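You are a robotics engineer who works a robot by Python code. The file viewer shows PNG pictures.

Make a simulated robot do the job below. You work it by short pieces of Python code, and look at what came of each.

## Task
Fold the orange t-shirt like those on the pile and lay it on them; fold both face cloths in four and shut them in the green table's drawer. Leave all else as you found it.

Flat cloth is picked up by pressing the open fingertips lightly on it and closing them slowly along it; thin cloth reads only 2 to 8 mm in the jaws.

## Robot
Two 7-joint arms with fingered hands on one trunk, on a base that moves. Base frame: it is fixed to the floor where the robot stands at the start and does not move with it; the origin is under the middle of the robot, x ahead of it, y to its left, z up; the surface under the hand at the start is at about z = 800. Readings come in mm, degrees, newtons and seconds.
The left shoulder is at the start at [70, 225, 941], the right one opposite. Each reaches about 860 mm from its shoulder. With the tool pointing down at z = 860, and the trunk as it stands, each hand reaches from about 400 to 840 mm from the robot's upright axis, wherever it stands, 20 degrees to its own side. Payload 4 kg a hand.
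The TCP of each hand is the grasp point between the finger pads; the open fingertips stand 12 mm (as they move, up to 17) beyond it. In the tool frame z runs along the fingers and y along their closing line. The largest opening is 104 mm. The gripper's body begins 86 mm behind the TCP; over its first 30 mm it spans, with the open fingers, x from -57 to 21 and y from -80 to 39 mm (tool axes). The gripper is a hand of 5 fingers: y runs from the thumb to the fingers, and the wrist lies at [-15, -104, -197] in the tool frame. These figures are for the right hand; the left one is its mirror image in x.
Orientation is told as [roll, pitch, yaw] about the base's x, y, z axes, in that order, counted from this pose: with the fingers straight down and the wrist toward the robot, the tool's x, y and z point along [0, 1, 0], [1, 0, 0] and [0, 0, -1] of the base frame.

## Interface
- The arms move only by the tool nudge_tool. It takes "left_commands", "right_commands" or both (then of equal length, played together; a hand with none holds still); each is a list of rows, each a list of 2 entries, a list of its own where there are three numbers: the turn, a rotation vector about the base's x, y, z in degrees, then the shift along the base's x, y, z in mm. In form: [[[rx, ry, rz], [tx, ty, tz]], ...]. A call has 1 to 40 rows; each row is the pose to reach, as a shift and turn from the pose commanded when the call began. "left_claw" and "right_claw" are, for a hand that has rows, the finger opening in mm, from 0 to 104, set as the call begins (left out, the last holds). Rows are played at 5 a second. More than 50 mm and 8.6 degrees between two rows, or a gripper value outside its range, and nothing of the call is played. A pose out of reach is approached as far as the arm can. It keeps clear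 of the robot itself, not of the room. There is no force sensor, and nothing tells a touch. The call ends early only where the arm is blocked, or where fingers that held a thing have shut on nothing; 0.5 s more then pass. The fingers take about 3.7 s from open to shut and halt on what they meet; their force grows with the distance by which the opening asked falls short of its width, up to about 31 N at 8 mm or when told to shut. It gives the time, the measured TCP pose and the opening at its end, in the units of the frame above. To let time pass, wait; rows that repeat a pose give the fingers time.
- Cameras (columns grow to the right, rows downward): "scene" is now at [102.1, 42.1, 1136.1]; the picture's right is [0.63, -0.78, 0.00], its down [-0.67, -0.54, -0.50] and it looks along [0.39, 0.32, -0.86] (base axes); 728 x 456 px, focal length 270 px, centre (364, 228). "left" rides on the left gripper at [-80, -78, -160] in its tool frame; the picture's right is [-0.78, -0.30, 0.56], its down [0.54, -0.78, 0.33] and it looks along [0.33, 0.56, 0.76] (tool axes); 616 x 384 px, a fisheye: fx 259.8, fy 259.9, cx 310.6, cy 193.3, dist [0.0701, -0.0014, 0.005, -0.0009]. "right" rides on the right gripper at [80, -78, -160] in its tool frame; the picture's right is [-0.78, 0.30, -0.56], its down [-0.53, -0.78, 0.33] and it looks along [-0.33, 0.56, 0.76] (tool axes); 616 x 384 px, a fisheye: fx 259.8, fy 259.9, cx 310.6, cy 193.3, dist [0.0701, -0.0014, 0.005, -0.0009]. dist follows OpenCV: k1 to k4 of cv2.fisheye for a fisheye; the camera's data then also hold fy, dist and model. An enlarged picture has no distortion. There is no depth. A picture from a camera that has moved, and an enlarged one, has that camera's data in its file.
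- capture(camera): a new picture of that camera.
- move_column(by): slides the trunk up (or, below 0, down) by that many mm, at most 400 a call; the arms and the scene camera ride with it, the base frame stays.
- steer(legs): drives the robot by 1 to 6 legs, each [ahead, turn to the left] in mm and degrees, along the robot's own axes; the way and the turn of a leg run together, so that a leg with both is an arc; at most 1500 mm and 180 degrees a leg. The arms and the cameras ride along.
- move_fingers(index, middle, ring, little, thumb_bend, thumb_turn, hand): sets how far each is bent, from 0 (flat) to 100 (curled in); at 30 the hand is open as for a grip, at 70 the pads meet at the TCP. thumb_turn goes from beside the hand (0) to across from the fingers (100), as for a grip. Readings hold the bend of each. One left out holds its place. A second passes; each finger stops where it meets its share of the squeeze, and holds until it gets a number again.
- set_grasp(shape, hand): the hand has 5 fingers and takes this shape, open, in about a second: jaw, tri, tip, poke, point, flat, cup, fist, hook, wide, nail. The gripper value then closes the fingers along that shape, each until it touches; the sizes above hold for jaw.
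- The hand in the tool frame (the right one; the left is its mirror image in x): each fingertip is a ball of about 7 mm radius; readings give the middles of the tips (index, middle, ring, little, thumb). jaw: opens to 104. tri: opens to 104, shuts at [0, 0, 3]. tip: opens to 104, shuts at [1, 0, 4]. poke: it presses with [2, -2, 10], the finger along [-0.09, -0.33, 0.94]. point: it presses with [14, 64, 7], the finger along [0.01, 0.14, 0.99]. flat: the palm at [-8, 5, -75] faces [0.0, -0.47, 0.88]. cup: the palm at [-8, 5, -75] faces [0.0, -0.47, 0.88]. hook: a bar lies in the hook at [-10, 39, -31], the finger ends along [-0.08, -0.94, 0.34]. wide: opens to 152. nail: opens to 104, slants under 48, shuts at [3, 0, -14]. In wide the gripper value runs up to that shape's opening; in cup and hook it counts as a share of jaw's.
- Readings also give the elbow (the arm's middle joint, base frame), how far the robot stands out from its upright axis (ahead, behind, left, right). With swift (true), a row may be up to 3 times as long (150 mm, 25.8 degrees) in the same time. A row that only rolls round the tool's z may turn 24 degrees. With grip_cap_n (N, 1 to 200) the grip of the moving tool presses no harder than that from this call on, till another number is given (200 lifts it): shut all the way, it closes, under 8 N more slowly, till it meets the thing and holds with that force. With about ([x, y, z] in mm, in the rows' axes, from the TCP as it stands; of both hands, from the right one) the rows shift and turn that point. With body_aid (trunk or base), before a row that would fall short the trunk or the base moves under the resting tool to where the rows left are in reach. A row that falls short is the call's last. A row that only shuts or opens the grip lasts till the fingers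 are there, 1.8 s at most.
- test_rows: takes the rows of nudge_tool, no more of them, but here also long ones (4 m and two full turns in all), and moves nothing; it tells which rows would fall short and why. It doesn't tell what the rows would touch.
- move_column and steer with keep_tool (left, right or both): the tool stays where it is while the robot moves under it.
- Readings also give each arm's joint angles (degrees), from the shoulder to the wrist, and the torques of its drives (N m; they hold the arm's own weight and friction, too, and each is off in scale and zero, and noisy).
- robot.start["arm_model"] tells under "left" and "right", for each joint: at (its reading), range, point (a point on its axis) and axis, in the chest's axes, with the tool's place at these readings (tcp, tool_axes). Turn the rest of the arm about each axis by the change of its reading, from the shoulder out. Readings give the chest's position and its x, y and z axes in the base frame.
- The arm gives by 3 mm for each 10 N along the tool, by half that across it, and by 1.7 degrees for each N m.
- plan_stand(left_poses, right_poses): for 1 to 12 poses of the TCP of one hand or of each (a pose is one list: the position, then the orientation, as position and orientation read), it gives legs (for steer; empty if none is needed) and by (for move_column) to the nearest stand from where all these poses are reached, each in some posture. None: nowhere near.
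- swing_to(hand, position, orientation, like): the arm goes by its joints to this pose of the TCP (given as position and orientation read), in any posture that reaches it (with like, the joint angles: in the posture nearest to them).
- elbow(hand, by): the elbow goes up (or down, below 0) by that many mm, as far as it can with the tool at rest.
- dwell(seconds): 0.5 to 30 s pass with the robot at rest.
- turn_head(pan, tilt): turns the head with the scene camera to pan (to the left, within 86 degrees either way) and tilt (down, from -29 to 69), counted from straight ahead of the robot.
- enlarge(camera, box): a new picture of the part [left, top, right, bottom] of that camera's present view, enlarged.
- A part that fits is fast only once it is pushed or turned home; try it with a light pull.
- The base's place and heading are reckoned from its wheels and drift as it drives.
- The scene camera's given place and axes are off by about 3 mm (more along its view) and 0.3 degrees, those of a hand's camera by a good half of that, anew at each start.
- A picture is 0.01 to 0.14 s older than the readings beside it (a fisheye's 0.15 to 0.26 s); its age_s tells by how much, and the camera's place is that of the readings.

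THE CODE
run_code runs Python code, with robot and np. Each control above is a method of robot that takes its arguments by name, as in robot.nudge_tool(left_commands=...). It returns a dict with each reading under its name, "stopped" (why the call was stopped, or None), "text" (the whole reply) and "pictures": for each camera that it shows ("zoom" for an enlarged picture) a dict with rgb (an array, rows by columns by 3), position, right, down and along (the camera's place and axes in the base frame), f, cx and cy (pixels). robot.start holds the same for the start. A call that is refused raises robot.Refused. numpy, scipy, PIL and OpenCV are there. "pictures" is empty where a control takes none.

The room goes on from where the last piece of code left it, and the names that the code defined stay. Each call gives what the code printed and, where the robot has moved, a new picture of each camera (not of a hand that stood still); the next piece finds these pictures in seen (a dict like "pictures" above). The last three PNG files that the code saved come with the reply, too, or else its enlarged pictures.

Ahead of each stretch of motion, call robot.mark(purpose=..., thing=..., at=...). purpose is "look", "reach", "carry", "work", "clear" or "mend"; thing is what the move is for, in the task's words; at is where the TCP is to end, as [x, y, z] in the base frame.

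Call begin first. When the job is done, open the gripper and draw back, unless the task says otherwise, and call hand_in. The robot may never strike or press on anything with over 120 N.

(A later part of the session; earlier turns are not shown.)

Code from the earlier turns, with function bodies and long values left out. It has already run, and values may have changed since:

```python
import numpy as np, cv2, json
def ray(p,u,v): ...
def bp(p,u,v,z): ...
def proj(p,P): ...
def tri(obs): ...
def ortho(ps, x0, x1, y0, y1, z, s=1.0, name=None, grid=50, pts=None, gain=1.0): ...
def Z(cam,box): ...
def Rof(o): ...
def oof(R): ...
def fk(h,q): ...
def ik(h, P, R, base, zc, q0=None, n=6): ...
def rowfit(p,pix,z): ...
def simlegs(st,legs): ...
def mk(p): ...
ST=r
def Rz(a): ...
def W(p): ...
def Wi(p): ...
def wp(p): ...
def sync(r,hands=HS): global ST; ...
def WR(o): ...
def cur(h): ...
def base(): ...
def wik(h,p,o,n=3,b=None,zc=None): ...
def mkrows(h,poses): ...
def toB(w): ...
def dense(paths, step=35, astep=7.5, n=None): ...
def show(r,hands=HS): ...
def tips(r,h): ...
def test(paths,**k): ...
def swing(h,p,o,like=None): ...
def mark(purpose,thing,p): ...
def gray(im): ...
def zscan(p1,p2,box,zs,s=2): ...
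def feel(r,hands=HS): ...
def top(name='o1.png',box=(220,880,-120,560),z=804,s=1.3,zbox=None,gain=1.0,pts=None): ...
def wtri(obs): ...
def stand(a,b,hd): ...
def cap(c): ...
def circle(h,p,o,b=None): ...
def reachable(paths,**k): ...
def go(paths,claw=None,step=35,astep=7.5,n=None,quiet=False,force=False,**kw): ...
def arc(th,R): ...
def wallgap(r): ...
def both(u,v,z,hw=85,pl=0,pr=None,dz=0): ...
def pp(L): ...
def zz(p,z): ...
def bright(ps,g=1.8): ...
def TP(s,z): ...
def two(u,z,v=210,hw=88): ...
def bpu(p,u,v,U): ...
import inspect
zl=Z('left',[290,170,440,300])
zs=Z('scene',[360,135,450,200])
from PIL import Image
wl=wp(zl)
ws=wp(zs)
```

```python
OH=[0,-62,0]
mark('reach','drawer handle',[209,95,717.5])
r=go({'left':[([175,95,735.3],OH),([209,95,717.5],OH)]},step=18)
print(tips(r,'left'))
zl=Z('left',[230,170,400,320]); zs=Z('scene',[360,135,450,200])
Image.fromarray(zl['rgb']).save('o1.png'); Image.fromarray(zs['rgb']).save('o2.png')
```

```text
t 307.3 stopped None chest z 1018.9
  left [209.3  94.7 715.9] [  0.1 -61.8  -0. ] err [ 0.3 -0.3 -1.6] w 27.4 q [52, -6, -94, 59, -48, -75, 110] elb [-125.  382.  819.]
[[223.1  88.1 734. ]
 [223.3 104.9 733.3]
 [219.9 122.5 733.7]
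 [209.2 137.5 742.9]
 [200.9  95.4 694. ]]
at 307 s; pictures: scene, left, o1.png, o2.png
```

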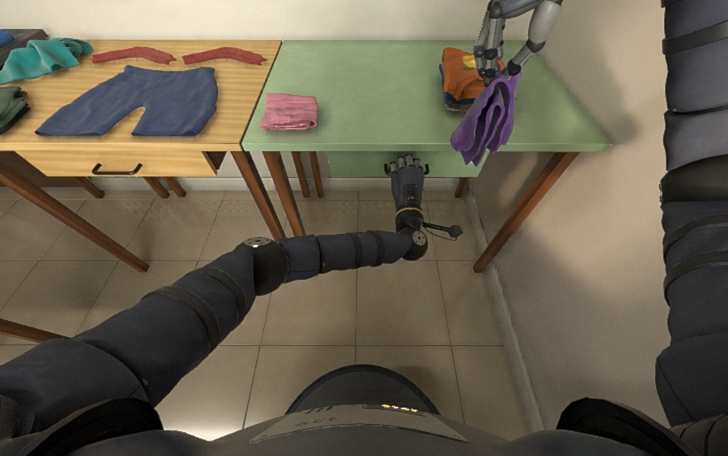

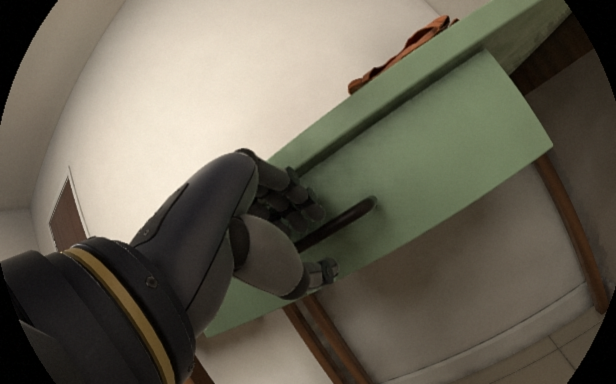

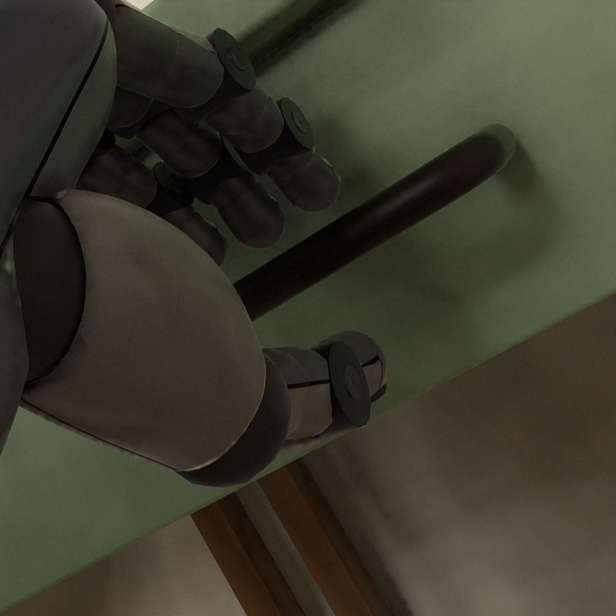

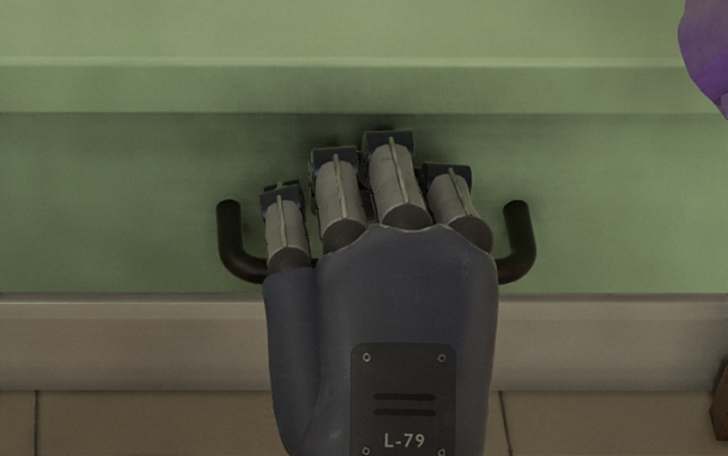

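```python
mark('work','drawer',[69,92,717.5])
r=go({'left':[([209,95,717.5],OH)]},claw=0,n=1)
print(tips(r,'left'), r['left_grip_width'])
r=go({'left':[([199,94.8,717.5],OH),([69,92.2,717.5],OH)]},step=16)
print(tips(r,'left'), r['left_grip_width'], r['left_joint torques'])
```

```text
t 308.8 stopped None chest z 1018.8
  left [210.1  95.  714.7] [  0.8 -61.7  -0.7] err [ 1.1  0.  -2.8] w 0.0 q [52, -6, -94, 59, -48, -75, 110] elb [-124.  383.  819.]
[[214.4  88.6 715.8]
 [212.  105.8 714.4]
 [212.1 123.1 716.2]
 [203.4 138.1 728.2]
 [210.   94.6 709.9]] 0.0
t 311.4 stopped None chest z 1020.1
  left [ 73.7  92.8 713.9] [  1.3 -61.6  -1.4] err [ 4.7  0.6 -3.6] w 0.0 q [42, 0, -96, 84, -57, -91, 97] elb [-165.  415.  773.]
[[ 78.1  86.4 715. ]
 [ 74.8 103.4 713.4]
 [ 74.  120.  714.6]
 [ 69.  135.4 729.3]
 [ 74.3  93.  710.2]] 0.0 [11.18, -7.48, 5.04, 7.05, -2.18, -0.77, 0.38]
at 311 s; pictures: scene, left
```

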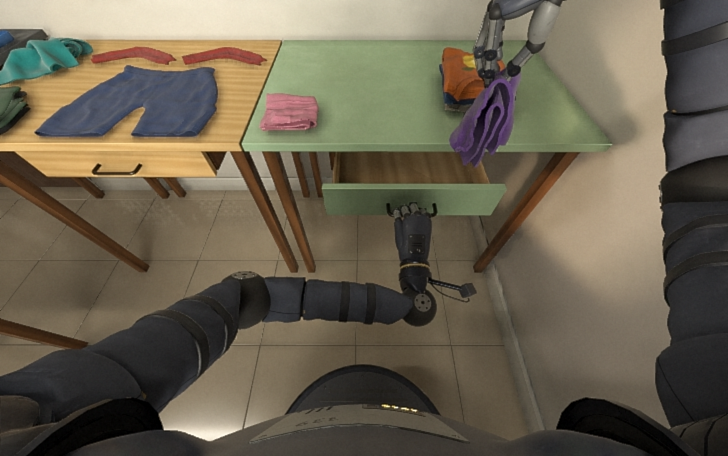

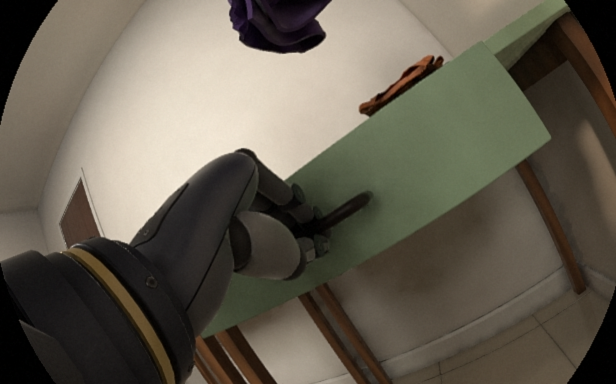

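```python
for u in (-10,-25,-40,-60):
    print(u, reachable({'left':[([u,90.5,716],OH)]}))
```

```text
-10 (True, 'every row is in reach\nleft fingertips at the last pose, as now bent (base frame): [[-24.0, 81.0, 717.0], [-32.0, 96.0, 715.0], [-37.0, 113.0, 716.0], [-46.0, 126.0, 730.0], [-30.0, 85.0, 711.0]]')
-25 (True, 'every row is in reach\nleft fingertips at the last pose, as now bent (base frame): [[-39.0, 77.0, 717.0], [-47.0, 93.0, 715.0], [-51.0, 109.0, 716.0], [-61.0, 122.0, 730.0], [-45.0, 82.0, 711.0]]')
-40 (True, 'every row is in reach\nleft fingertips at the last pose, as now bent (base frame): [[-53.0, 74.0, 717.0], [-61.0, 89.0, 715.0], [-66.0, 106.0, 716.0], [-75.0, 119.0, 730.0], [-59.0, 79.0, 711.0]]')
-60 (True, 'every row is in reach\nleft fingertips at the last pose, as now bent (base frame): [[-73.0, 69.0, 717.0], [-81.0, 85.0, 715.0], [-85.0, 101.0, 716.0], [-95.0, 114.0, 730.0], [-79.0, 74.0, 711.0]]')
at 311 s; pictures: scene
```

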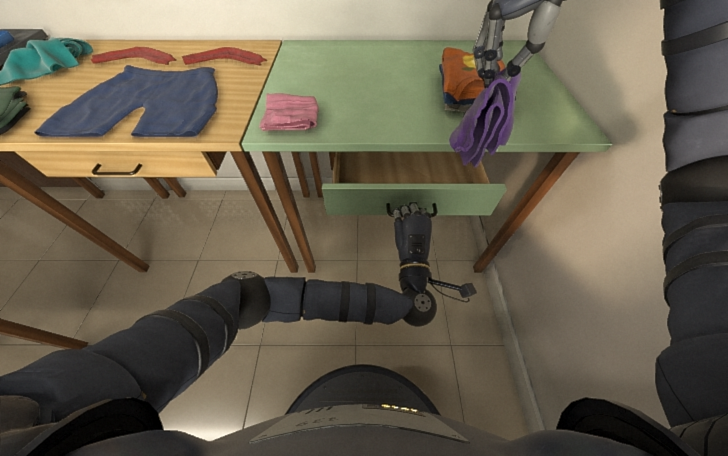

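```python
mark('work','drawer',[-30,90.5,716])
r=go({'left':[([-30,90.5,716],OH)]},step=14)
print(tips(r,'left'), r['left_grip_width'], r['left_joint torques'])
zs=Z('scene',[290,130,560,300]); bright([zs],1.4)
```

```text
t 313.5 stopped None chest z 1019.7
  left [-25.8  90.8 713.7] [  1.2 -61.7  -1.3] err [ 4.2  0.3 -2.3] w 0.0 q [30, 0, -97, 94, -70, -97, 88] elb [-222.  417.  732.]
[[-20.1  85.  716.5]
 [-24.8 101.4 713.1]
 [-25.6 118.  714.4]
 [-30.7 133.4 729.1]
 [-25.2  90.9 710. ]] 0.0 [5.72, -7.25, 2.69, 6.4, -1.35, -0.23, 0.42]
at 314 s; pictures: scene, left, o1.png
```

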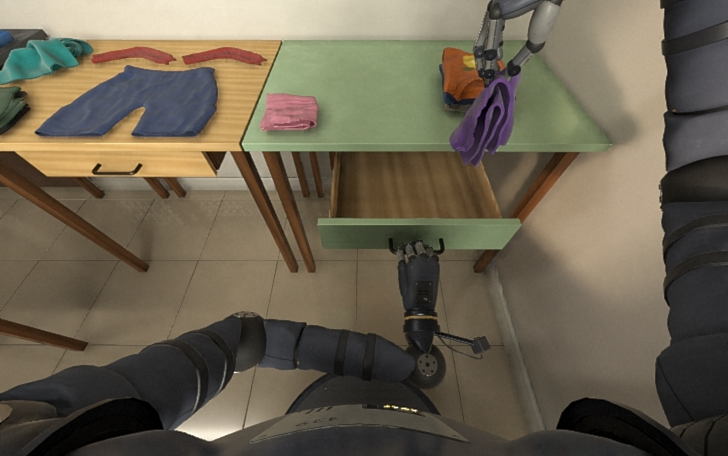

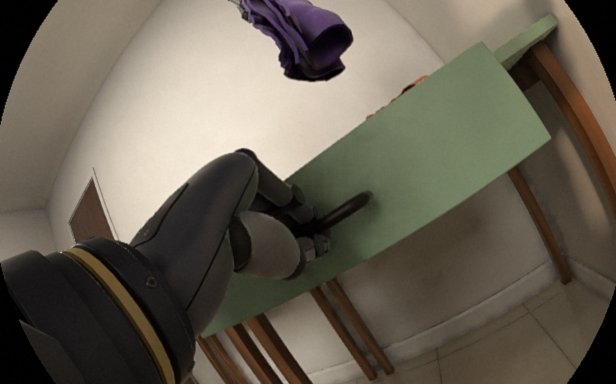

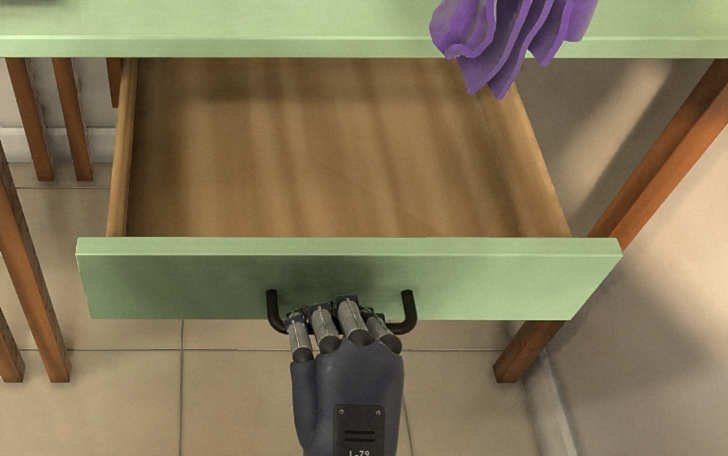

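```python
pr=cap('right')
zr=Z('right',[120,60,360,300])
print('front top outer', bpu(zs,76,255,3), bpu(zs,623,256,3), 'inner', bp(zs,79,237,772), bp(zs,616,238,772))
print('front bottom', bpu(zs,91,319,3), bpu(zs,571,320,3))
for z in (750,760,768):
    print(z,'L top outer/inner', bp(zs,107,235,z), bp(zs,126,235,z), bp(zs,122,60,z), bp(zs,137,60,z),' R top', bp(zs,571,236,z), bp(zs,553,236,z), bp(zs,517,85,z))
for z in (675,685,695):
    print(z,'floor R', bp(zs,519,236,z), bp(zs,478,110,z), 'L', bp(zs,130,235,z), bp(zs,141,60,z))
bright([pr,zr],1.3)
```

```text
front top outer [  3.  313.7 758.7] [   3.  -106.3  769.7] inner [-60.47763713 304.65473499 772.        ] [ 41.82189784 -97.63011251 772.        ]
front bottom [  3.  314.2 660.3] [   3.  -106.8  673.6]
750 L top outer/inner [-37.99205024 291.89277597 750.        ] [-34.14836435 276.92372957 750.        ] [170.768551   346.78461094 750.        ] [174.43678959 332.4879386  750.        ]  R top [ 54.78556336 -73.51940095 750.        ] [ 51.15000795 -59.36095943 750.        ] [230.0188169  -29.81991711 750.        ]
760 L top outer/inner [-44.92543922 288.43695343 760.        ] [-41.1634991  273.78626191 760.        ] [159.39533638 342.16137379 760.        ] [162.98556055 328.16875658 760.        ]  R top [ 45.87902224 -69.20380332 760.        ] [ 42.32078618 -55.34647709 760.        ] [217.38549455 -26.43370024 760.        ]
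768 L top outer/inner [-50.4721504  285.67229539 768.        ] [-46.77560689 271.27628777 768.        ] [150.2967647  338.46278406 768.        ] [153.82457732 324.71341097 768.        ]  R top [ 38.75378935 -65.75132521 768.        ] [ 35.25740875 -52.13489123 768.        ] [207.27883667 -23.72472674 768.        ]
675 floor R [109.4063676  -58.45893964 675.        ] [273.51611454 -14.84536082 675.        ] L [ 19.40340058 296.80075141 675.        ] [261.4552152  360.46131784 675.        ]
685 floor R [100.72319872 -55.01325109 685.        ] [261.82286225 -12.19962786 685.        ] L [ 12.37105648 293.73030476 685.        ] [249.98318264 356.2232159  685.        ]
695 floor R [ 92.04002983 -51.56756254 695.        ] [250.12960997  -9.55389491 695.        ] L [  5.33871237 290.65985811 695.        ] [238.51115008 351.98511395 695.        ]
at 314 s; pictures: o1.png, o2.png
```

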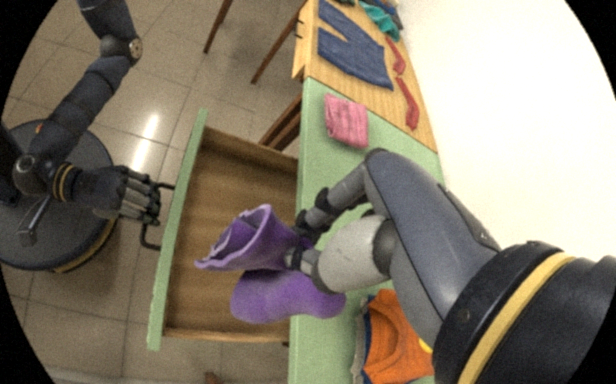

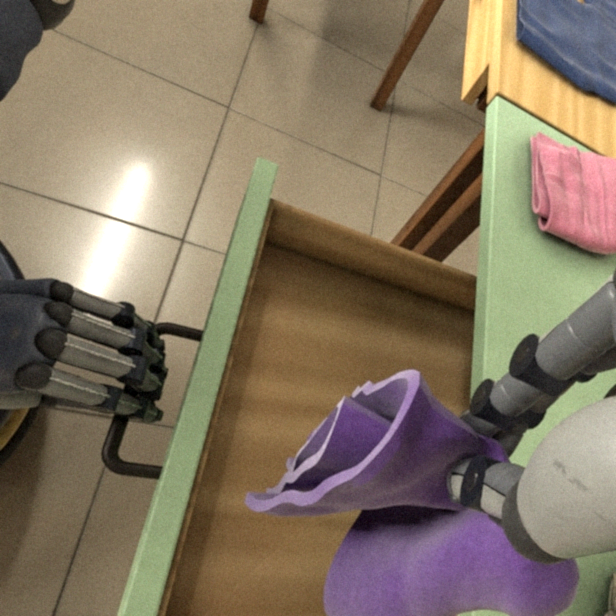

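```python
ws=wp(zs); wr=wp(zr)
R1=lambda a: np.round(a,1)
print('front left top outer corner', wtri([(zs,76,255),(zr,257,158)]), 'inner', wtri([(zs,79,237),(zr,277,165)]))
for z in (755,762,768):
    print(z,'L top outer/inner', R1(bp(ws,107,235,z)), R1(bp(ws,126,235,z)), R1(bp(ws,122,60,z)), R1(bp(ws,137,60,z)),' R top', R1(bp(ws,571,236,z)), R1(bp(ws,553,236,z)), R1(bp(ws,517,85,z)))
    print('   zr L top outer', R1(bp(wr,272,199,z)), R1(bp(wr,474,276,z)), 'inner', R1(bp(wr,274,206,z)))
for z in (675,682,690,698):
    print(z,'floor R', R1(bp(ws,519,236,z)), R1(bp(ws,478,110,z)), 'L', R1(bp(ws,130,235,z)), R1(bp(ws,141,60,z)), 'zr', R1(bp(wr,267,243,z)), R1(bp(wr,473,311,z)))
zr2=Z('right',[130,260,310,384]); bright([zr2],1.3)
```

```text
front left top outer corner ([-1.6, 311.2, 762.4], [2.2, 2.2]) inner ([14.7, 310.8, 764.3], [1.8, 1.8])
755 L top outer/inner [ 25.9 292.  755. ] [ 26.2 276.7 755. ] [239.4 297.7 755. ] [239.7 283.1 755. ]  R top [ 32.7 -81.  755. ] [ 32.4 -66.5 755. ] [211.4 -78.5 755. ]
   zr L top outer [ 17.9 279.  755. ] [225.6 281.7 755. ] inner [ 21.  272.8 755. ]
762 L top outer/inner [ 20.6 290.7 762. ] [ 20.9 275.7 762. ] [230.9 296.3 762. ] [231.2 282.  762. ]  R top [ 27.3 -76.6 762. ] [ 27.  -62.4 762. ] [203.3 -74.1 762. ]
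   zr L top outer [ 17.5 273.9 762. ] [221.7 276.6 762. ] inner [ 20.5 267.8 762. ]
768 L top outer/inner [ 16.1 289.6 768. ] [ 16.4 274.8 768. ] [223.6 295.2 768. ] [223.9 281.  768. ]  R top [ 22.7 -72.9 768. ] [ 22.4 -58.8 768. ] [196.4 -70.4 768. ]
   zr L top outer [ 17.1 269.6 768. ] [218.4 272.2 768. ] inner [ 20.1 263.5 768. ]
675 floor R [ 93.2 -81.9 675. ] [262.9 -76.9 675. ] L [ 86.7 284.5 675. ] [336.9 291.2 675. ] zr [ 29.6 284.3 675. ] [272.1 290.3 675. ]
682 floor R [ 87.8 -78.2 682. ] [255.4 -73.2 682. ] L [ 81.4 283.6 682. ] [328.4 290.2 682. ] zr [ 29.1 279.9 682. ] [268.2 285.9 682. ]
690 floor R [ 81.7 -73.9 690. ] [246.7 -69.  690. ] L [ 75.3 282.5 690. ] [318.7 289.  690. ] zr [ 28.5 274.9 690. ] [263.7 280.8 690. ]
698 floor R [ 75.5 -69.6 698. ] [238.1 -64.8 698. ] L [ 69.3 281.3 698. ] [308.9 287.8 698. ] zr [ 27.9 269.9 698. ] [259.3 275.7 698. ]
at 314 s; pictures: o1.png
```

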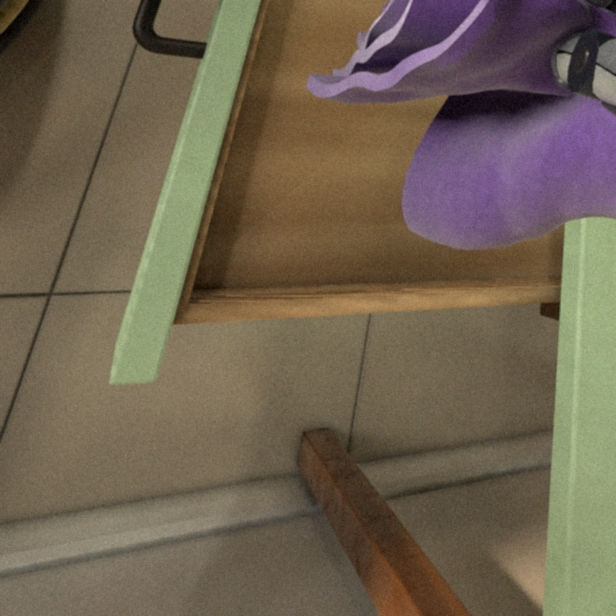

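```python
w2=wp(zr2)
print('front right outer top', wtri([(zs,623,256),(zr2,111,384)]), 'inner', wtri([(zs,616,238),(zr2,158,380)]))
for z in (735,742,750,757):
    print(z,'R top outer', R1(bp(w2,174,324,z)), R1(bp(w2,560,302,z)), '| zs', R1(bp(ws,571,236,z)), R1(bp(ws,517,85,z)), ' L', R1(bp(wr,272,199,z)), R1(bp(ws,107,235,z)))
for z in (668,675,682,690):
    print(z,'floor R', R1(bp(w2,195,290,z)), R1(bp(w2,560,282,z)), '| zs', R1(bp(ws,519,236,z)), R1(bp(ws,478,110,z)))
```

```text
front right outer top ([4.6, -109.6, 766.6], [1.3, 1.3]) inner ([22.1, -109.7, 766.3], [1.3, 1.3])
735 R top outer [ 23.7 -93.8 735. ] [246.6 -91.  735. ] | zs [ 48.1 -93.4 735. ] [234.4 -90.8 735. ]  L [ 19.2 293.6 735. ] [ 41.  295.5 735. ]
742 R top outer [ 23.2 -92.8 742. ] [242.6 -90.1 742. ] | zs [ 42.7 -89.1 742. ] [226.4 -86.5 742. ]  L [ 18.7 288.5 742. ] [ 35.7 294.3 742. ]
750 R top outer [ 22.6 -91.6 750. ] [238. -89. 750.] | zs [ 36.5 -84.1 750. ] [217.1 -81.6 750. ]  L [ 18.2 282.7 750. ] [ 29.7 292.9 750. ]
757 R top outer [ 22.1 -90.6 757. ] [234. -88. 757.] | zs [ 31.2 -79.7 757. ] [209.1 -77.2 757. ]  L [ 17.8 277.6 757. ] [ 24.4 291.6 757. ]
668 floor R [ 34.3 -86.7 668. ] [283.8 -86.9 668. ] | zs [ 98.5 -85.6 668. ] [270.4 -80.6 668. ]
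675 floor R [ 33.8 -85.9 675. ] [279.8 -86.1 675. ] | zs [ 93.2 -81.9 675. ] [262.9 -76.9 675. ]
682 floor R [ 33.2 -85.1 682. ] [275.8 -85.3 682. ] | zs [ 87.8 -78.2 682. ] [255.4 -73.2 682. ]
690 floor R [ 32.5 -84.2 690. ] [271.3 -84.4 690. ] | zs [ 81.7 -73.9 690. ] [246.7 -69.  690. ]
at 314 s; pictures: none, as the robot has not moved
```

```python
a=Z('scene',[420,30,560,180]); b=Z('left',[200,0,380,110]); c=Z('right',[180,180,370,340])
bright([a,b,c],1.5)
print(tips(ST,'right'))
```

```text
[[  88.1   27.7 1013.9]
 [  99.1   24.6 1012.3]
 [ 117.7   11.  1018.8]
 [ 132.5    9.7 1030.9]
 [  88.     9.2 1015. ]]
at 314 s; pictures: o1.png, o2.png, o3.png
```

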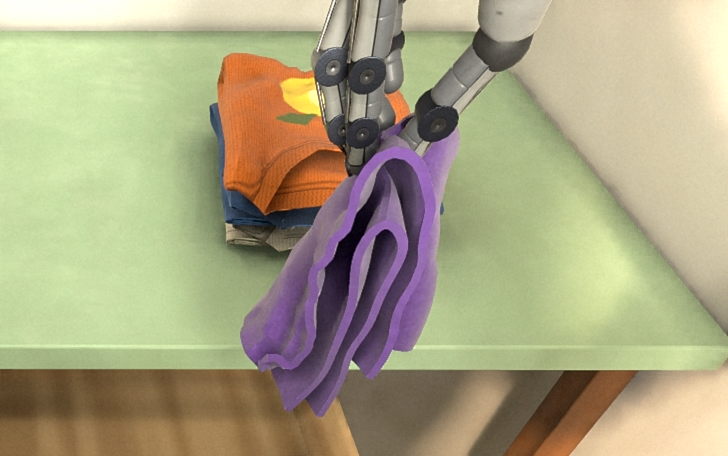

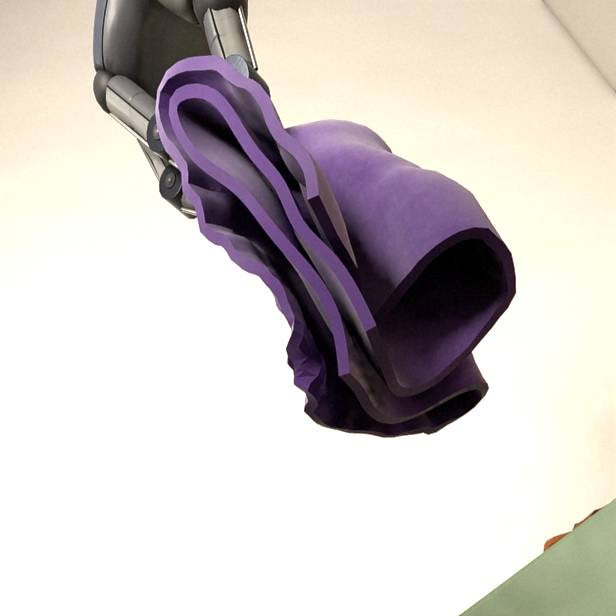

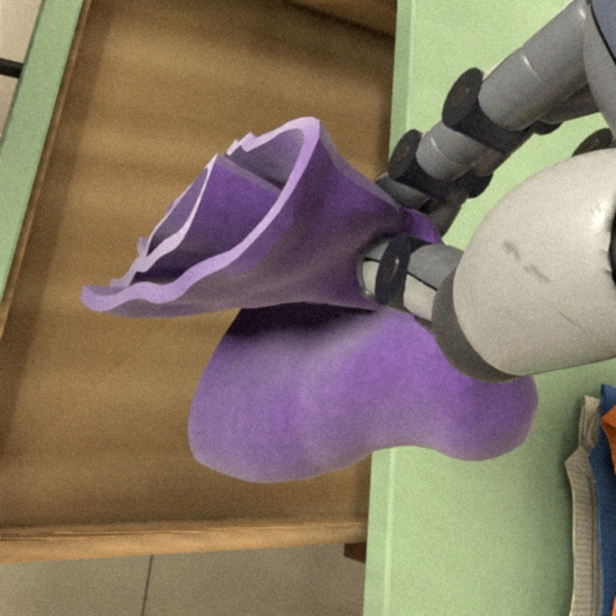

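```python
print('outer top near', wtri([(a,395,152),(b,200,62),(c,312,122)]))
print('inner top near', wtri([(a,385,226),(b,190,90),(c,215,157)]))
print('outer right low', wtri([(a,402,350),(b,313,195),(c,88,295)]))
print('inner right low', wtri([(a,372,375),(b,372,328)]))
print('inner left low', wtri([(a,320,413),(b,345,375)]))
print('outer left low', wtri([(a,288,410),(b,310,410)]))
print('right far loop', wtri([(b,505,245),(c,225,475)]))
print('right far top', wtri([(b,370,135),(c,530,420),(a,450,130)]))
print('left far loop', wtri([(b,485,390),(a,245,330)]))
```

```text
outer top near ([57.5, 24.8, 1031.6], [5.3, 13.6, 9.8])
inner top near ([42.0, 25.8, 1006.0], [2.6, 5.8, 3.9])
outer right low ([34.5, 1.6, 937.4], [7.6, 7.6, 4.8])
inner right low ([61.2, 3.8, 902.2], [13.1, 13.1])
inner left low ([48.3, 25.2, 884.8], [8.1, 8.1])
outer left low ([49.9, 43.2, 884.9], [7.8, 7.8])
right far loop ([92.6, -44.2, 902.7], [2.1, 2.1])
right far top ([131.6, -28.2, 1011.8], [3.7, 4.2, 3.7])
left far loop ([141.3, 16.7, 877.6], [25.9, 25.9])
at 314 s; pictures: none, as the robot has not moved
```

```python
Lp=[([-64,90,735],OH),([-70,170,810],[0,-50,-20]),([-20,300,900],[0,-20,-55]),([60,390,950],[0,10,-85])]
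Rp=[([98,8,1000],[0,0,78]),([108,-8,965],[0,2,85]),([118,-24,925],[0,4,92]),([126,-36,880],[0,6,97])]
print(reachable({'left':Lp,'right':Rp}))
for p,o in Rp+[([126,-45,812],[0,10,97]),([126,10,775],[0,25,97]),([126,85,702],[0,40,95])]:
    print(p,o,circle('right',p,o))
```

```text
(False, "left hand would fall short: row 5, 6, 7, 8, 9, 10, 11, 12, 13, 14, 15, 16, 17, 18, 19 (row 5: the arm would meet the robot's body; short by 16.0 mm and 3.0 degrees; another posture of the arm reaches the last pose; with body_aid the robot looks for a place from which the rows are in reach)\nleft fingertips at the last pose, as now bent (base frame): [[-34.0, 387.0, 944.0], [-21.0, 396.0, 948.0], [-4.0, 401.0, 949.0], [14.0, 395.0, 959.0], [-32.0, 396.0, 948.0]]\nright fingertips at the last pose, as now bent (base frame): [[123.0, -4.0, 874.0], [134.0, 1.0, 873.0], [157.0, 3.0, 879.0], [169.0, 11.0, 891.0], [135.0, -18.0, 878.0]]")
[98, 8, 1000] [0, 0, 78] (503, 198, 109)
[108, -8, 965] [0, 2, 85] (517, 189, 114)
[118, -24, 925] [0, 4, 92] (530, 180, 120)
[126, -36, 880] [0, 6, 97] (538, 174, 126)
[126, -45, 812] [0, 10, 97] (531, 180, 123)
[126, 10, 775] [0, 25, 97] (516, 190, 171)
[126, 85, 702] [0, 40, 95] (541, 172, 267)
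at 314 s; pictures: scene
```

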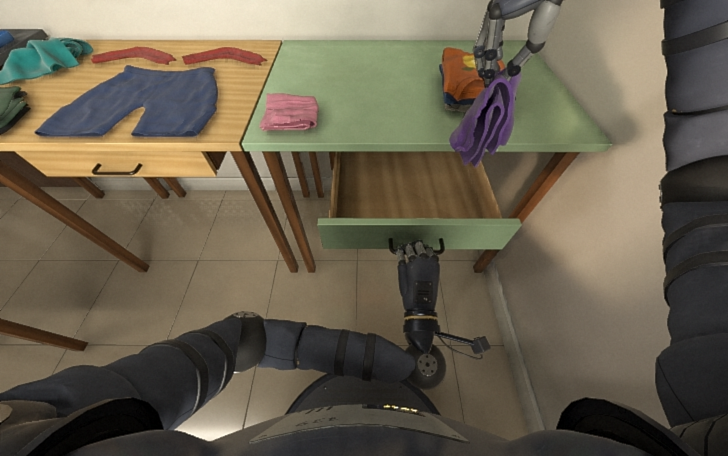

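```python
for Lp in ([([-52,90,727],OH),([-42,100,800],[0,-45,0]),([15,240,890],[0,-18,-35]),([70,390,950],[0,10,-85])],
           [([-52,90,727],OH),([-42,95,800],[0,-38,5]),([30,240,880],[0,-10,-25]),([70,390,950],[0,10,-85])],):
    print(reachable({'left':Lp,'right':Rp})[1][:400])
```

```text
every row is in reach
left fingertips at the last pose, as now bent (base frame): [[-25.0, 390.0, 944.0], [-11.0, 399.0, 948.0], [6.0, 403.0, 949.0], [23.0, 397.0, 959.0], [-22.0, 398.0, 948.0]]
right fingertips at the last pose, as now bent (base frame): [[123.0, -4.0, 874.0], [134.0, 1.0, 873.0], [157.0, 3.0, 879.0], [169.0, 11.0, 891.0], [135.0, -18.0, 878.0]]
every row is in reach
left fingertips at the last pose, as now bent (base frame): [[-25.0, 390.0, 944.0], [-11.0, 399.0, 948.0], [6.0, 403.0, 949.0], [23.0, 397.0, 959.0], [-22.0, 398.0, 948.0]]
right fingertips at the last pose, as now bent (base frame): [[123.0, -4.0, 874.0], [134.0, 1.0, 873.0], [157.0, 3.0, 879.0], [169.0, 11.0, 891.0], [135.0, -18.0, 878.0]]
at 314 s; pictures: scene
```

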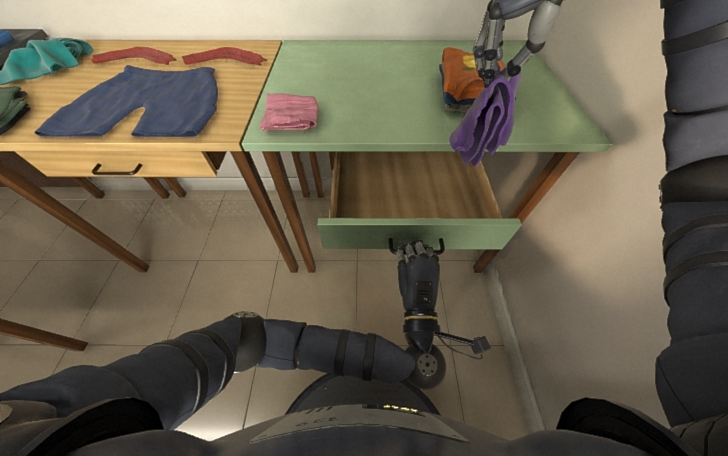

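```python
mark('clear','drawer handle',[-52,90,727])
r=go({'left':[([-28,90.5,716],OH)]},claw=30,n=1)
print(tips(r,'left'))
assert r['left_grip_width']>22
Lp=[([-52,90,728],OH),([-42,100,800],[0,-45,0]),([15,240,890],[0,-18,-35]),([70,390,950],[0,10,-85])]
Rp=[([92,17,1016],[0,0,74]),([102,0,985],[0,1,82]),([116,-22,930],[0,4,91]),([126,-36,880],[0,6,97])]
mark('carry','purple face cloth',[126,-36,880])
r=go({'left':Lp,'right':Rp})
print(wallgap(r))
a=Z('scene',[400,70,560,230]); bright([a],1.4)
```

```text
t 314.3 stopped None chest z 1019.6
  left [-27.9  90.7 714.8] [  0.2 -61.8  -0.2] err [ 0.1  0.2 -1.2] w 4.0 q [29, 0, -97, 94, -70, -97, 88] elb [-222.  415.  731.]
[[-19.5  86.  722.2]
 [-23.3 101.6 718.5]
 [-22.8 118.7 721.9]
 [-31.2 133.5 734.3]
 [-30.7  90.5 707.3]]
Traceback (most recent call last):
  File "code119", line 5, in <module>
    assert r['left_grip_width']>22
           ^^^^^^^^^^^^^^^^^^^^^^^
AssertionError
at 314 s; pictures: scene, left
```

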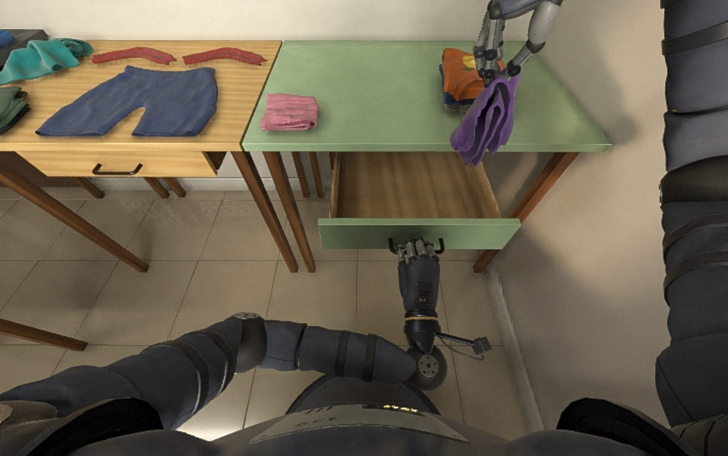

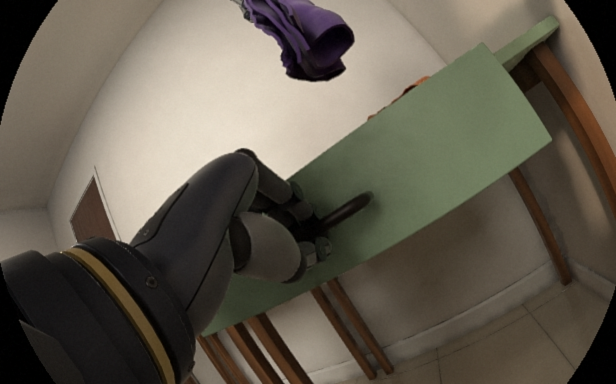

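```python
q=robot.capture(camera='left')
print(q['left_grip_width'], q['time'])
if q['left_grip_width']<22:
    q=robot.dwell(seconds=0.6); print(q['left_grip_width'])
assert q['left_grip_width']>22
Lp=[([-52,90,728],OH),([-42,100,800],[0,-45,0]),([15,240,890],[0,-18,-35]),([70,390,950],[0,10,-85])]
Rp=[([92,17,1016],[0,0,74]),([102,0,985],[0,1,82]),([116,-22,930],[0,4,91]),([126,-36,880],[0,6,97])]
mark('carry','purple face cloth',[126,-36,880])
r=go({'left':Lp,'right':Rp})
print(wallgap(r))
a=Z('scene',[400,70,560,230]); bright([a],1.4)
```

```text
Traceback (most recent call last):
  File "code120", line 3, in <module>
    print(q['left_grip_width'], q['time'])
          ~^^^^^^^^^^^^^^^^^^^
KeyError: 'left_grip_width'
at 315 s; pictures: none, as the robot has not moved
```

```python
print(q.keys())
t=robot.test_rows(left_commands=[[[0,0,0],[0,0,1]]])
print(t['text'][:700])
bright([q['pictures']['left']],1.3)
```

```text
dict_keys(['stopped', 'text', 'taken', 'pictures'])
every row is in reach
left fingertips at the last pose, as now bent (base frame): [[-33.0, 79.0, 734.0], [-38.0, 95.0, 733.0], [-44.0, 110.0, 736.0], [-57.0, 123.0, 743.0], [-57.0, 79.0, 696.0]]
at 315 s; pictures: scene, left, o1.png
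```

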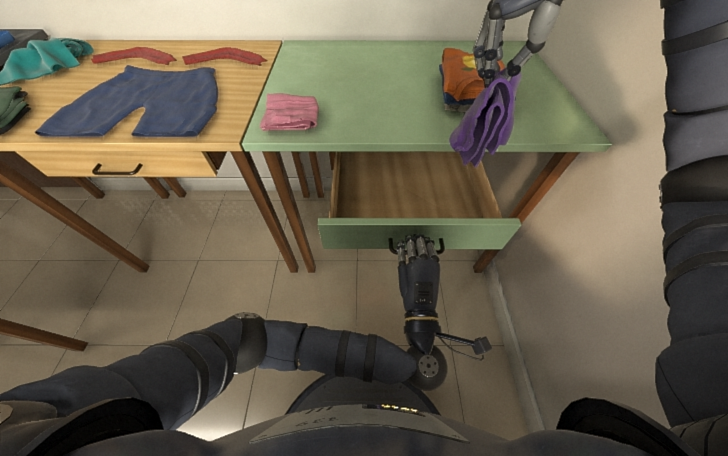

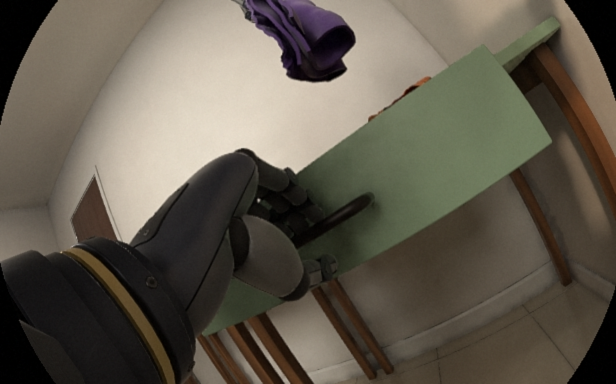

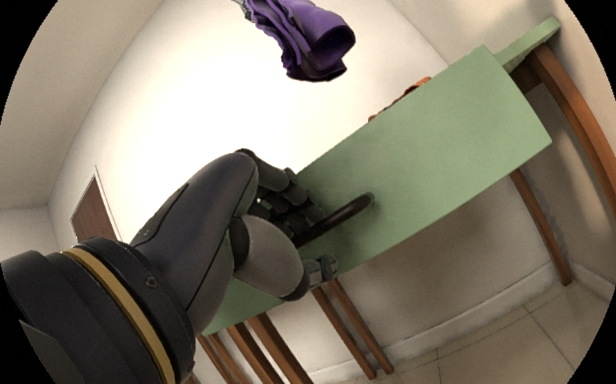

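```python
Lp=[([-52,90,728],OH),([-42,100,800],[0,-45,0]),([15,240,890],[0,-18,-35]),([70,390,950],[0,10,-85])]
Rp=[([92,17,1016],[0,0,74]),([102,0,985],[0,1,82]),([116,-22,930],[0,4,91]),([126,-36,880],[0,6,97])]
mark('carry','purple face cloth',[126,-36,880])
r=go({'left':Lp,'right':Rp})
print(wallgap(r))
a=Z('scene',[400,70,560,230]); bright([a],1.4)
```

```text
t 318.9 stopped None chest z 1019.2
  left [ 69.7 389.8 949.2] [ -0.2   9.7 -85.5] err [-0.3 -0.2 -0.8] w 28.4 q [77, 35, -43, 89, 95, -107, -33] elb [-111.  617.  972.]
  right [126.1 -36.2 878.8] [ 0.3  6.2 96.6] err [ 0.1 -0.2 -1.2] w 0.0 q [75, 41, -49, 73, 98, -103, -62] elb [-116. -215.  963.]
165.0
at 319 s; pictures: scene, right, left, o1.png
```

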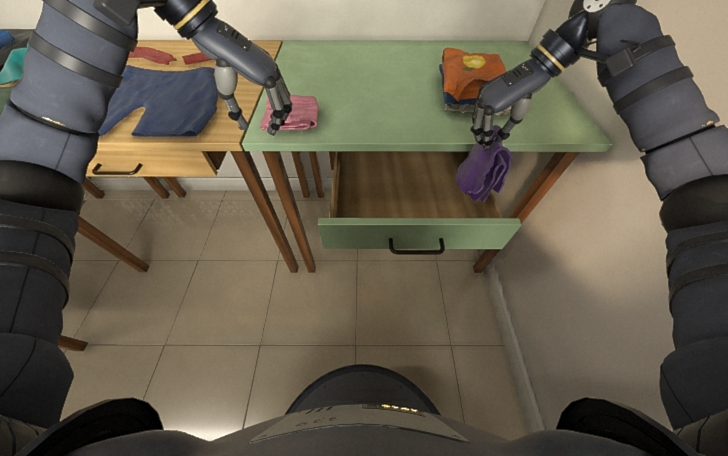

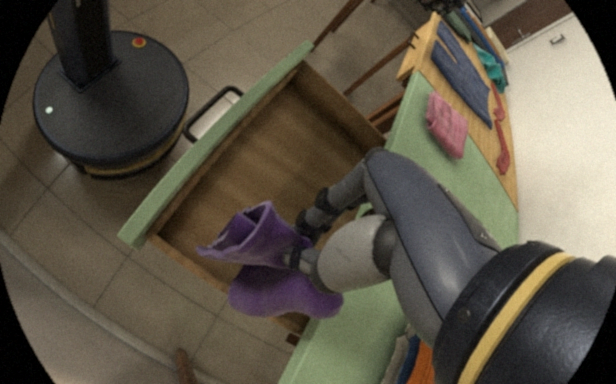

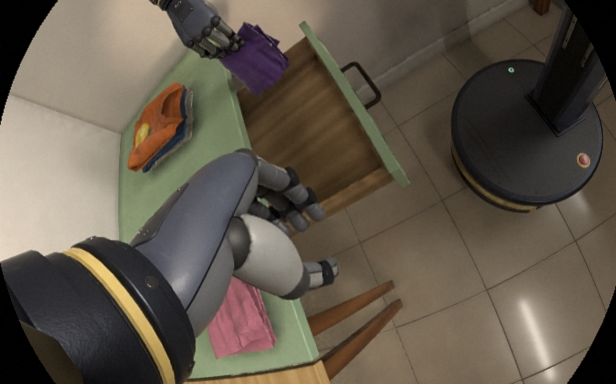

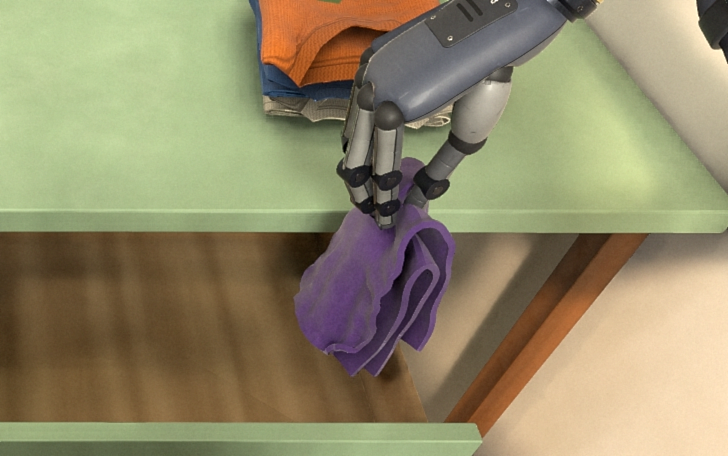

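```python
b=Z('left',[200,0,320,110]); c=Z('right',[180,180,370,340])
bright([a,b,c],1.7)
```

```text
at 320 s; pictures: o1.png, o2.png, o3.png
```

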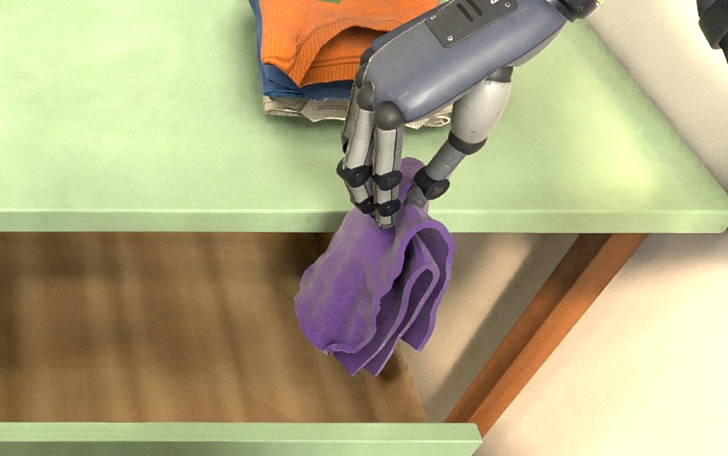

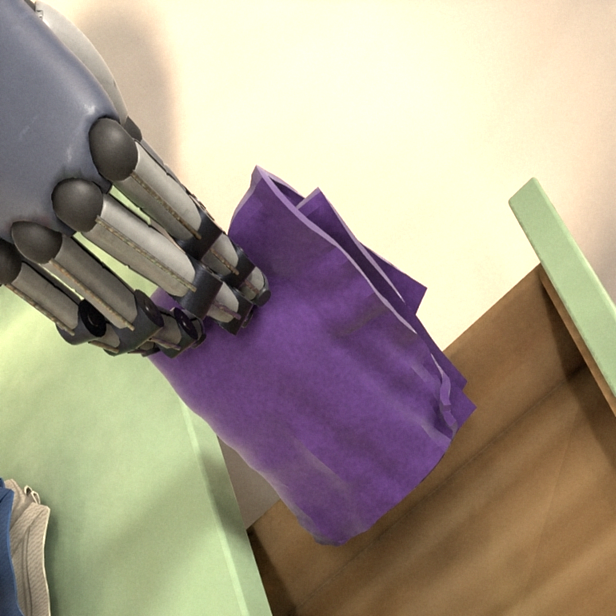

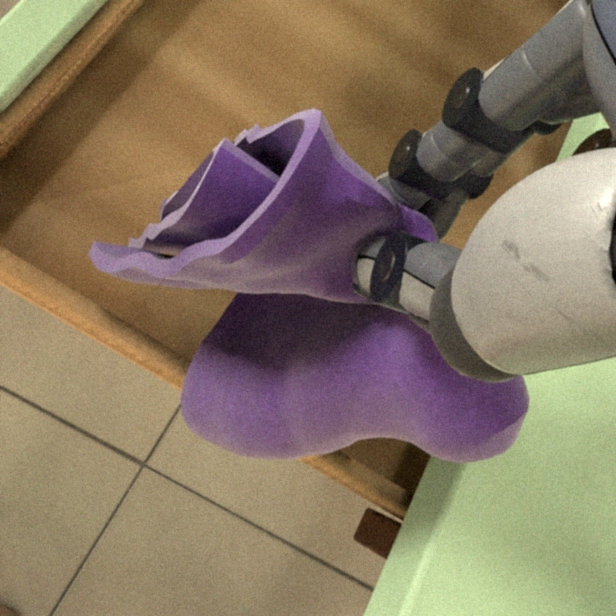

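```python
print('outer top near', wtri([(a,432,222),(b,258,168),(c,312,115)]))
print('inner top near', wtri([(a,428,267),(b,318,190),(c,225,143)]))
print('outer right low', wtri([(a,420,350),(b,426,290),(c,95,250)]))
print('inner right low', wtri([(a,374,376),(b,466,382)]))
print('inner left low', wtri([(a,354,374),(b,475,407)]))
print('outer left low', wtri([(a,352,350),(b,448,402)]))
print('left far low', wtri([(a,297,305),(b,335,543)]))
print('far top', wtri([(a,412,160),(b,160,300),(c,520,420)]))
for z in (750,765,780): print(R1(bp(wp(c),190,415,z)), R1(bp(wp(c),260,455,z)))
```

```text
outer top near ([85.7, -38.2, 896.2], [1.3, 2.1, 1.8])
inner top near ([75.9, -46.1, 868.8], [0.8, 1.3, 0.6])
outer right low ([73.0, -72.8, 788.4], [1.0, 0.6, 1.1])
inner right low ([84.2, -56.0, 746.6], [0.2, 0.2])
inner left low ([86.4, -40.5, 744.7], [0.8, 0.8])
outer left low ([93.8, -33.5, 763.8], [1.7, 1.7])
left far low ([180.2, -16.6, 743.9], [10.5, 10.5])
far top ([171.7, -60.0, 880.6], [5.4, 8.7, 6.5])
[138.7 -98.3 750. ] [170.8 -97.7 750. ]
[134.4 -98.6 765. ] [164.9 -98.  765. ]
[130.2 -98.9 780. ] [159.  -98.3 780. ]
at 320 s; pictures: none, as the robot has not moved
```

```python
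mark('carry','purple face cloth',[126,-14,798])
r=go({'right':[([126,-14,845],[0,6,96]),([126,-14,798],[0,6,95])]},step=16)
print(wallgap(r))
a=Z('scene',[400,100,560,240]); b=Z('left',[200,0,340,140]); c=Z('right',[150,150,370,360])
bright([a,b,c],1.7)
```

```text
t 321.3 stopped None chest z 1019.2
  right [126.2 -14.2 797.1] [ 0.2  6.2 95.1] err [ 0.2 -0.2 -0.9] w 0.0 q [66, 40, -50, 76, 94, -94, -63] elb [-127. -213.  922.]
167.0
at 322 s; pictures: scene, right, o1.png, o2.png, o3.png
```

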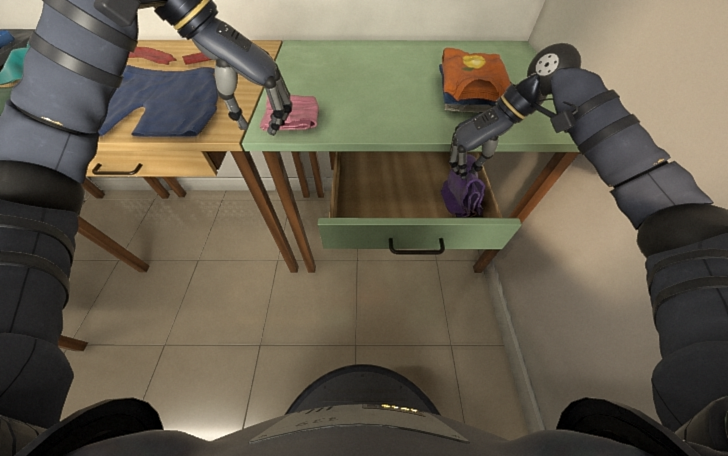

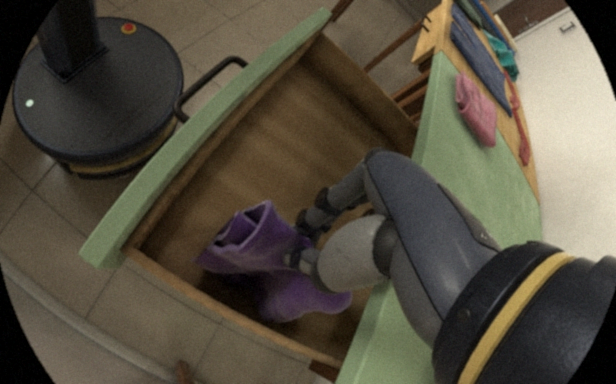

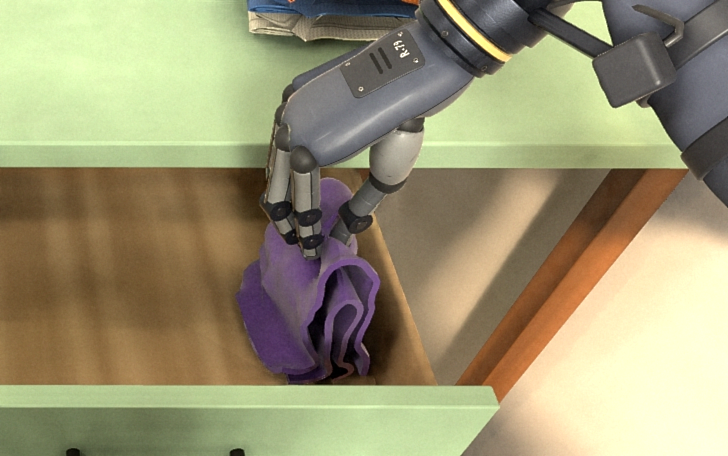

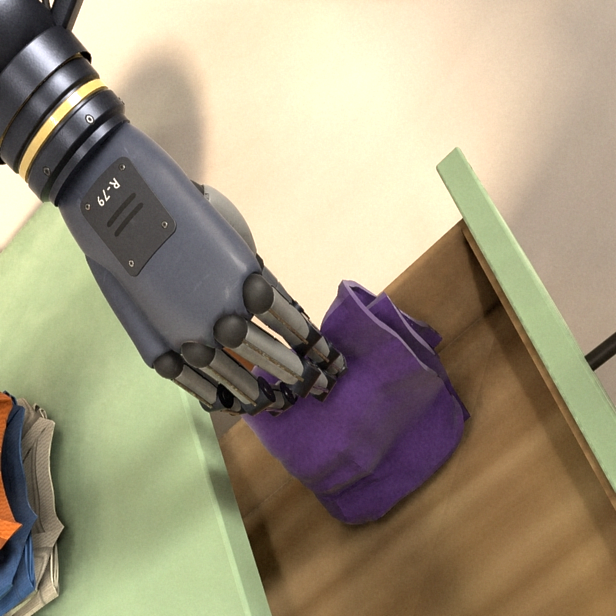

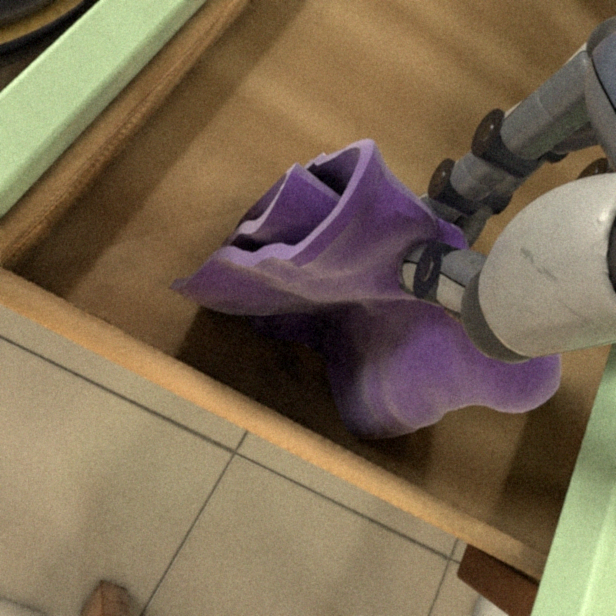

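```python
print('left far low', wtri([(a,238,297),(b,345,521)]))
print('left near low', wtri([(a,272,371),(b,461,432)]))
print('inner left low', wtri([(a,290,383),(b,470,416)]))
print('outer top near', wtri([(a,357,262),(b,345,282),(c,367,143)]))
print('inner top near', wtri([(a,352,307),(b,383,293),(c,297,166)]))
print('outer right low', wtri([(a,366,372),(b,441,338),(c,173,287)]))
```

```text
left far low ([185.6, 6.4, 688.0], [12.6, 12.6])
left near low ([90.9, 0.8, 693.7], [1.5, 1.5])
inner left low ([82.9, -12.5, 688.1], [0.5, 0.5])
outer top near ([83.9, -16.3, 816.8], [2.8, 2.6, 1.9])
inner top near ([74.2, -23.2, 788.4], [3.8, 3.2, 1.4])
outer right low ([74.2, -61.1, 711.3], [2.1, 0.3, 2.0])
at 322 s; pictures: none, as the robot has not moved
```

```python
mark('carry','purple face cloth',[126,18,803])
r=go({'right':[([126,-18,830],[0,22,95]),([126,-4,820],[0,29,95]),([126,18,803],[0,33,95])]},step=14,astep=6)
print(wallgap(r))
a=Z('scene',[390,100,550,240]); b=Z('left',[200,0,340,140]); c=Z('right',[150,150,370,360])
bright([a,b,c],1.7)
```

```text
t 323.4 stopped None chest z 1019.7
  right [126.1  17.1 802.5] [-0.3 33.4 94.5] err [ 0.1 -0.9 -0.5] w 0.0 q [75, 30, -64, 80, 76, -102, -48] elb [ -85. -163.  951.]
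217.0
at 323 s; pictures: scene, right, o1.png, o2.png, o3.png
```

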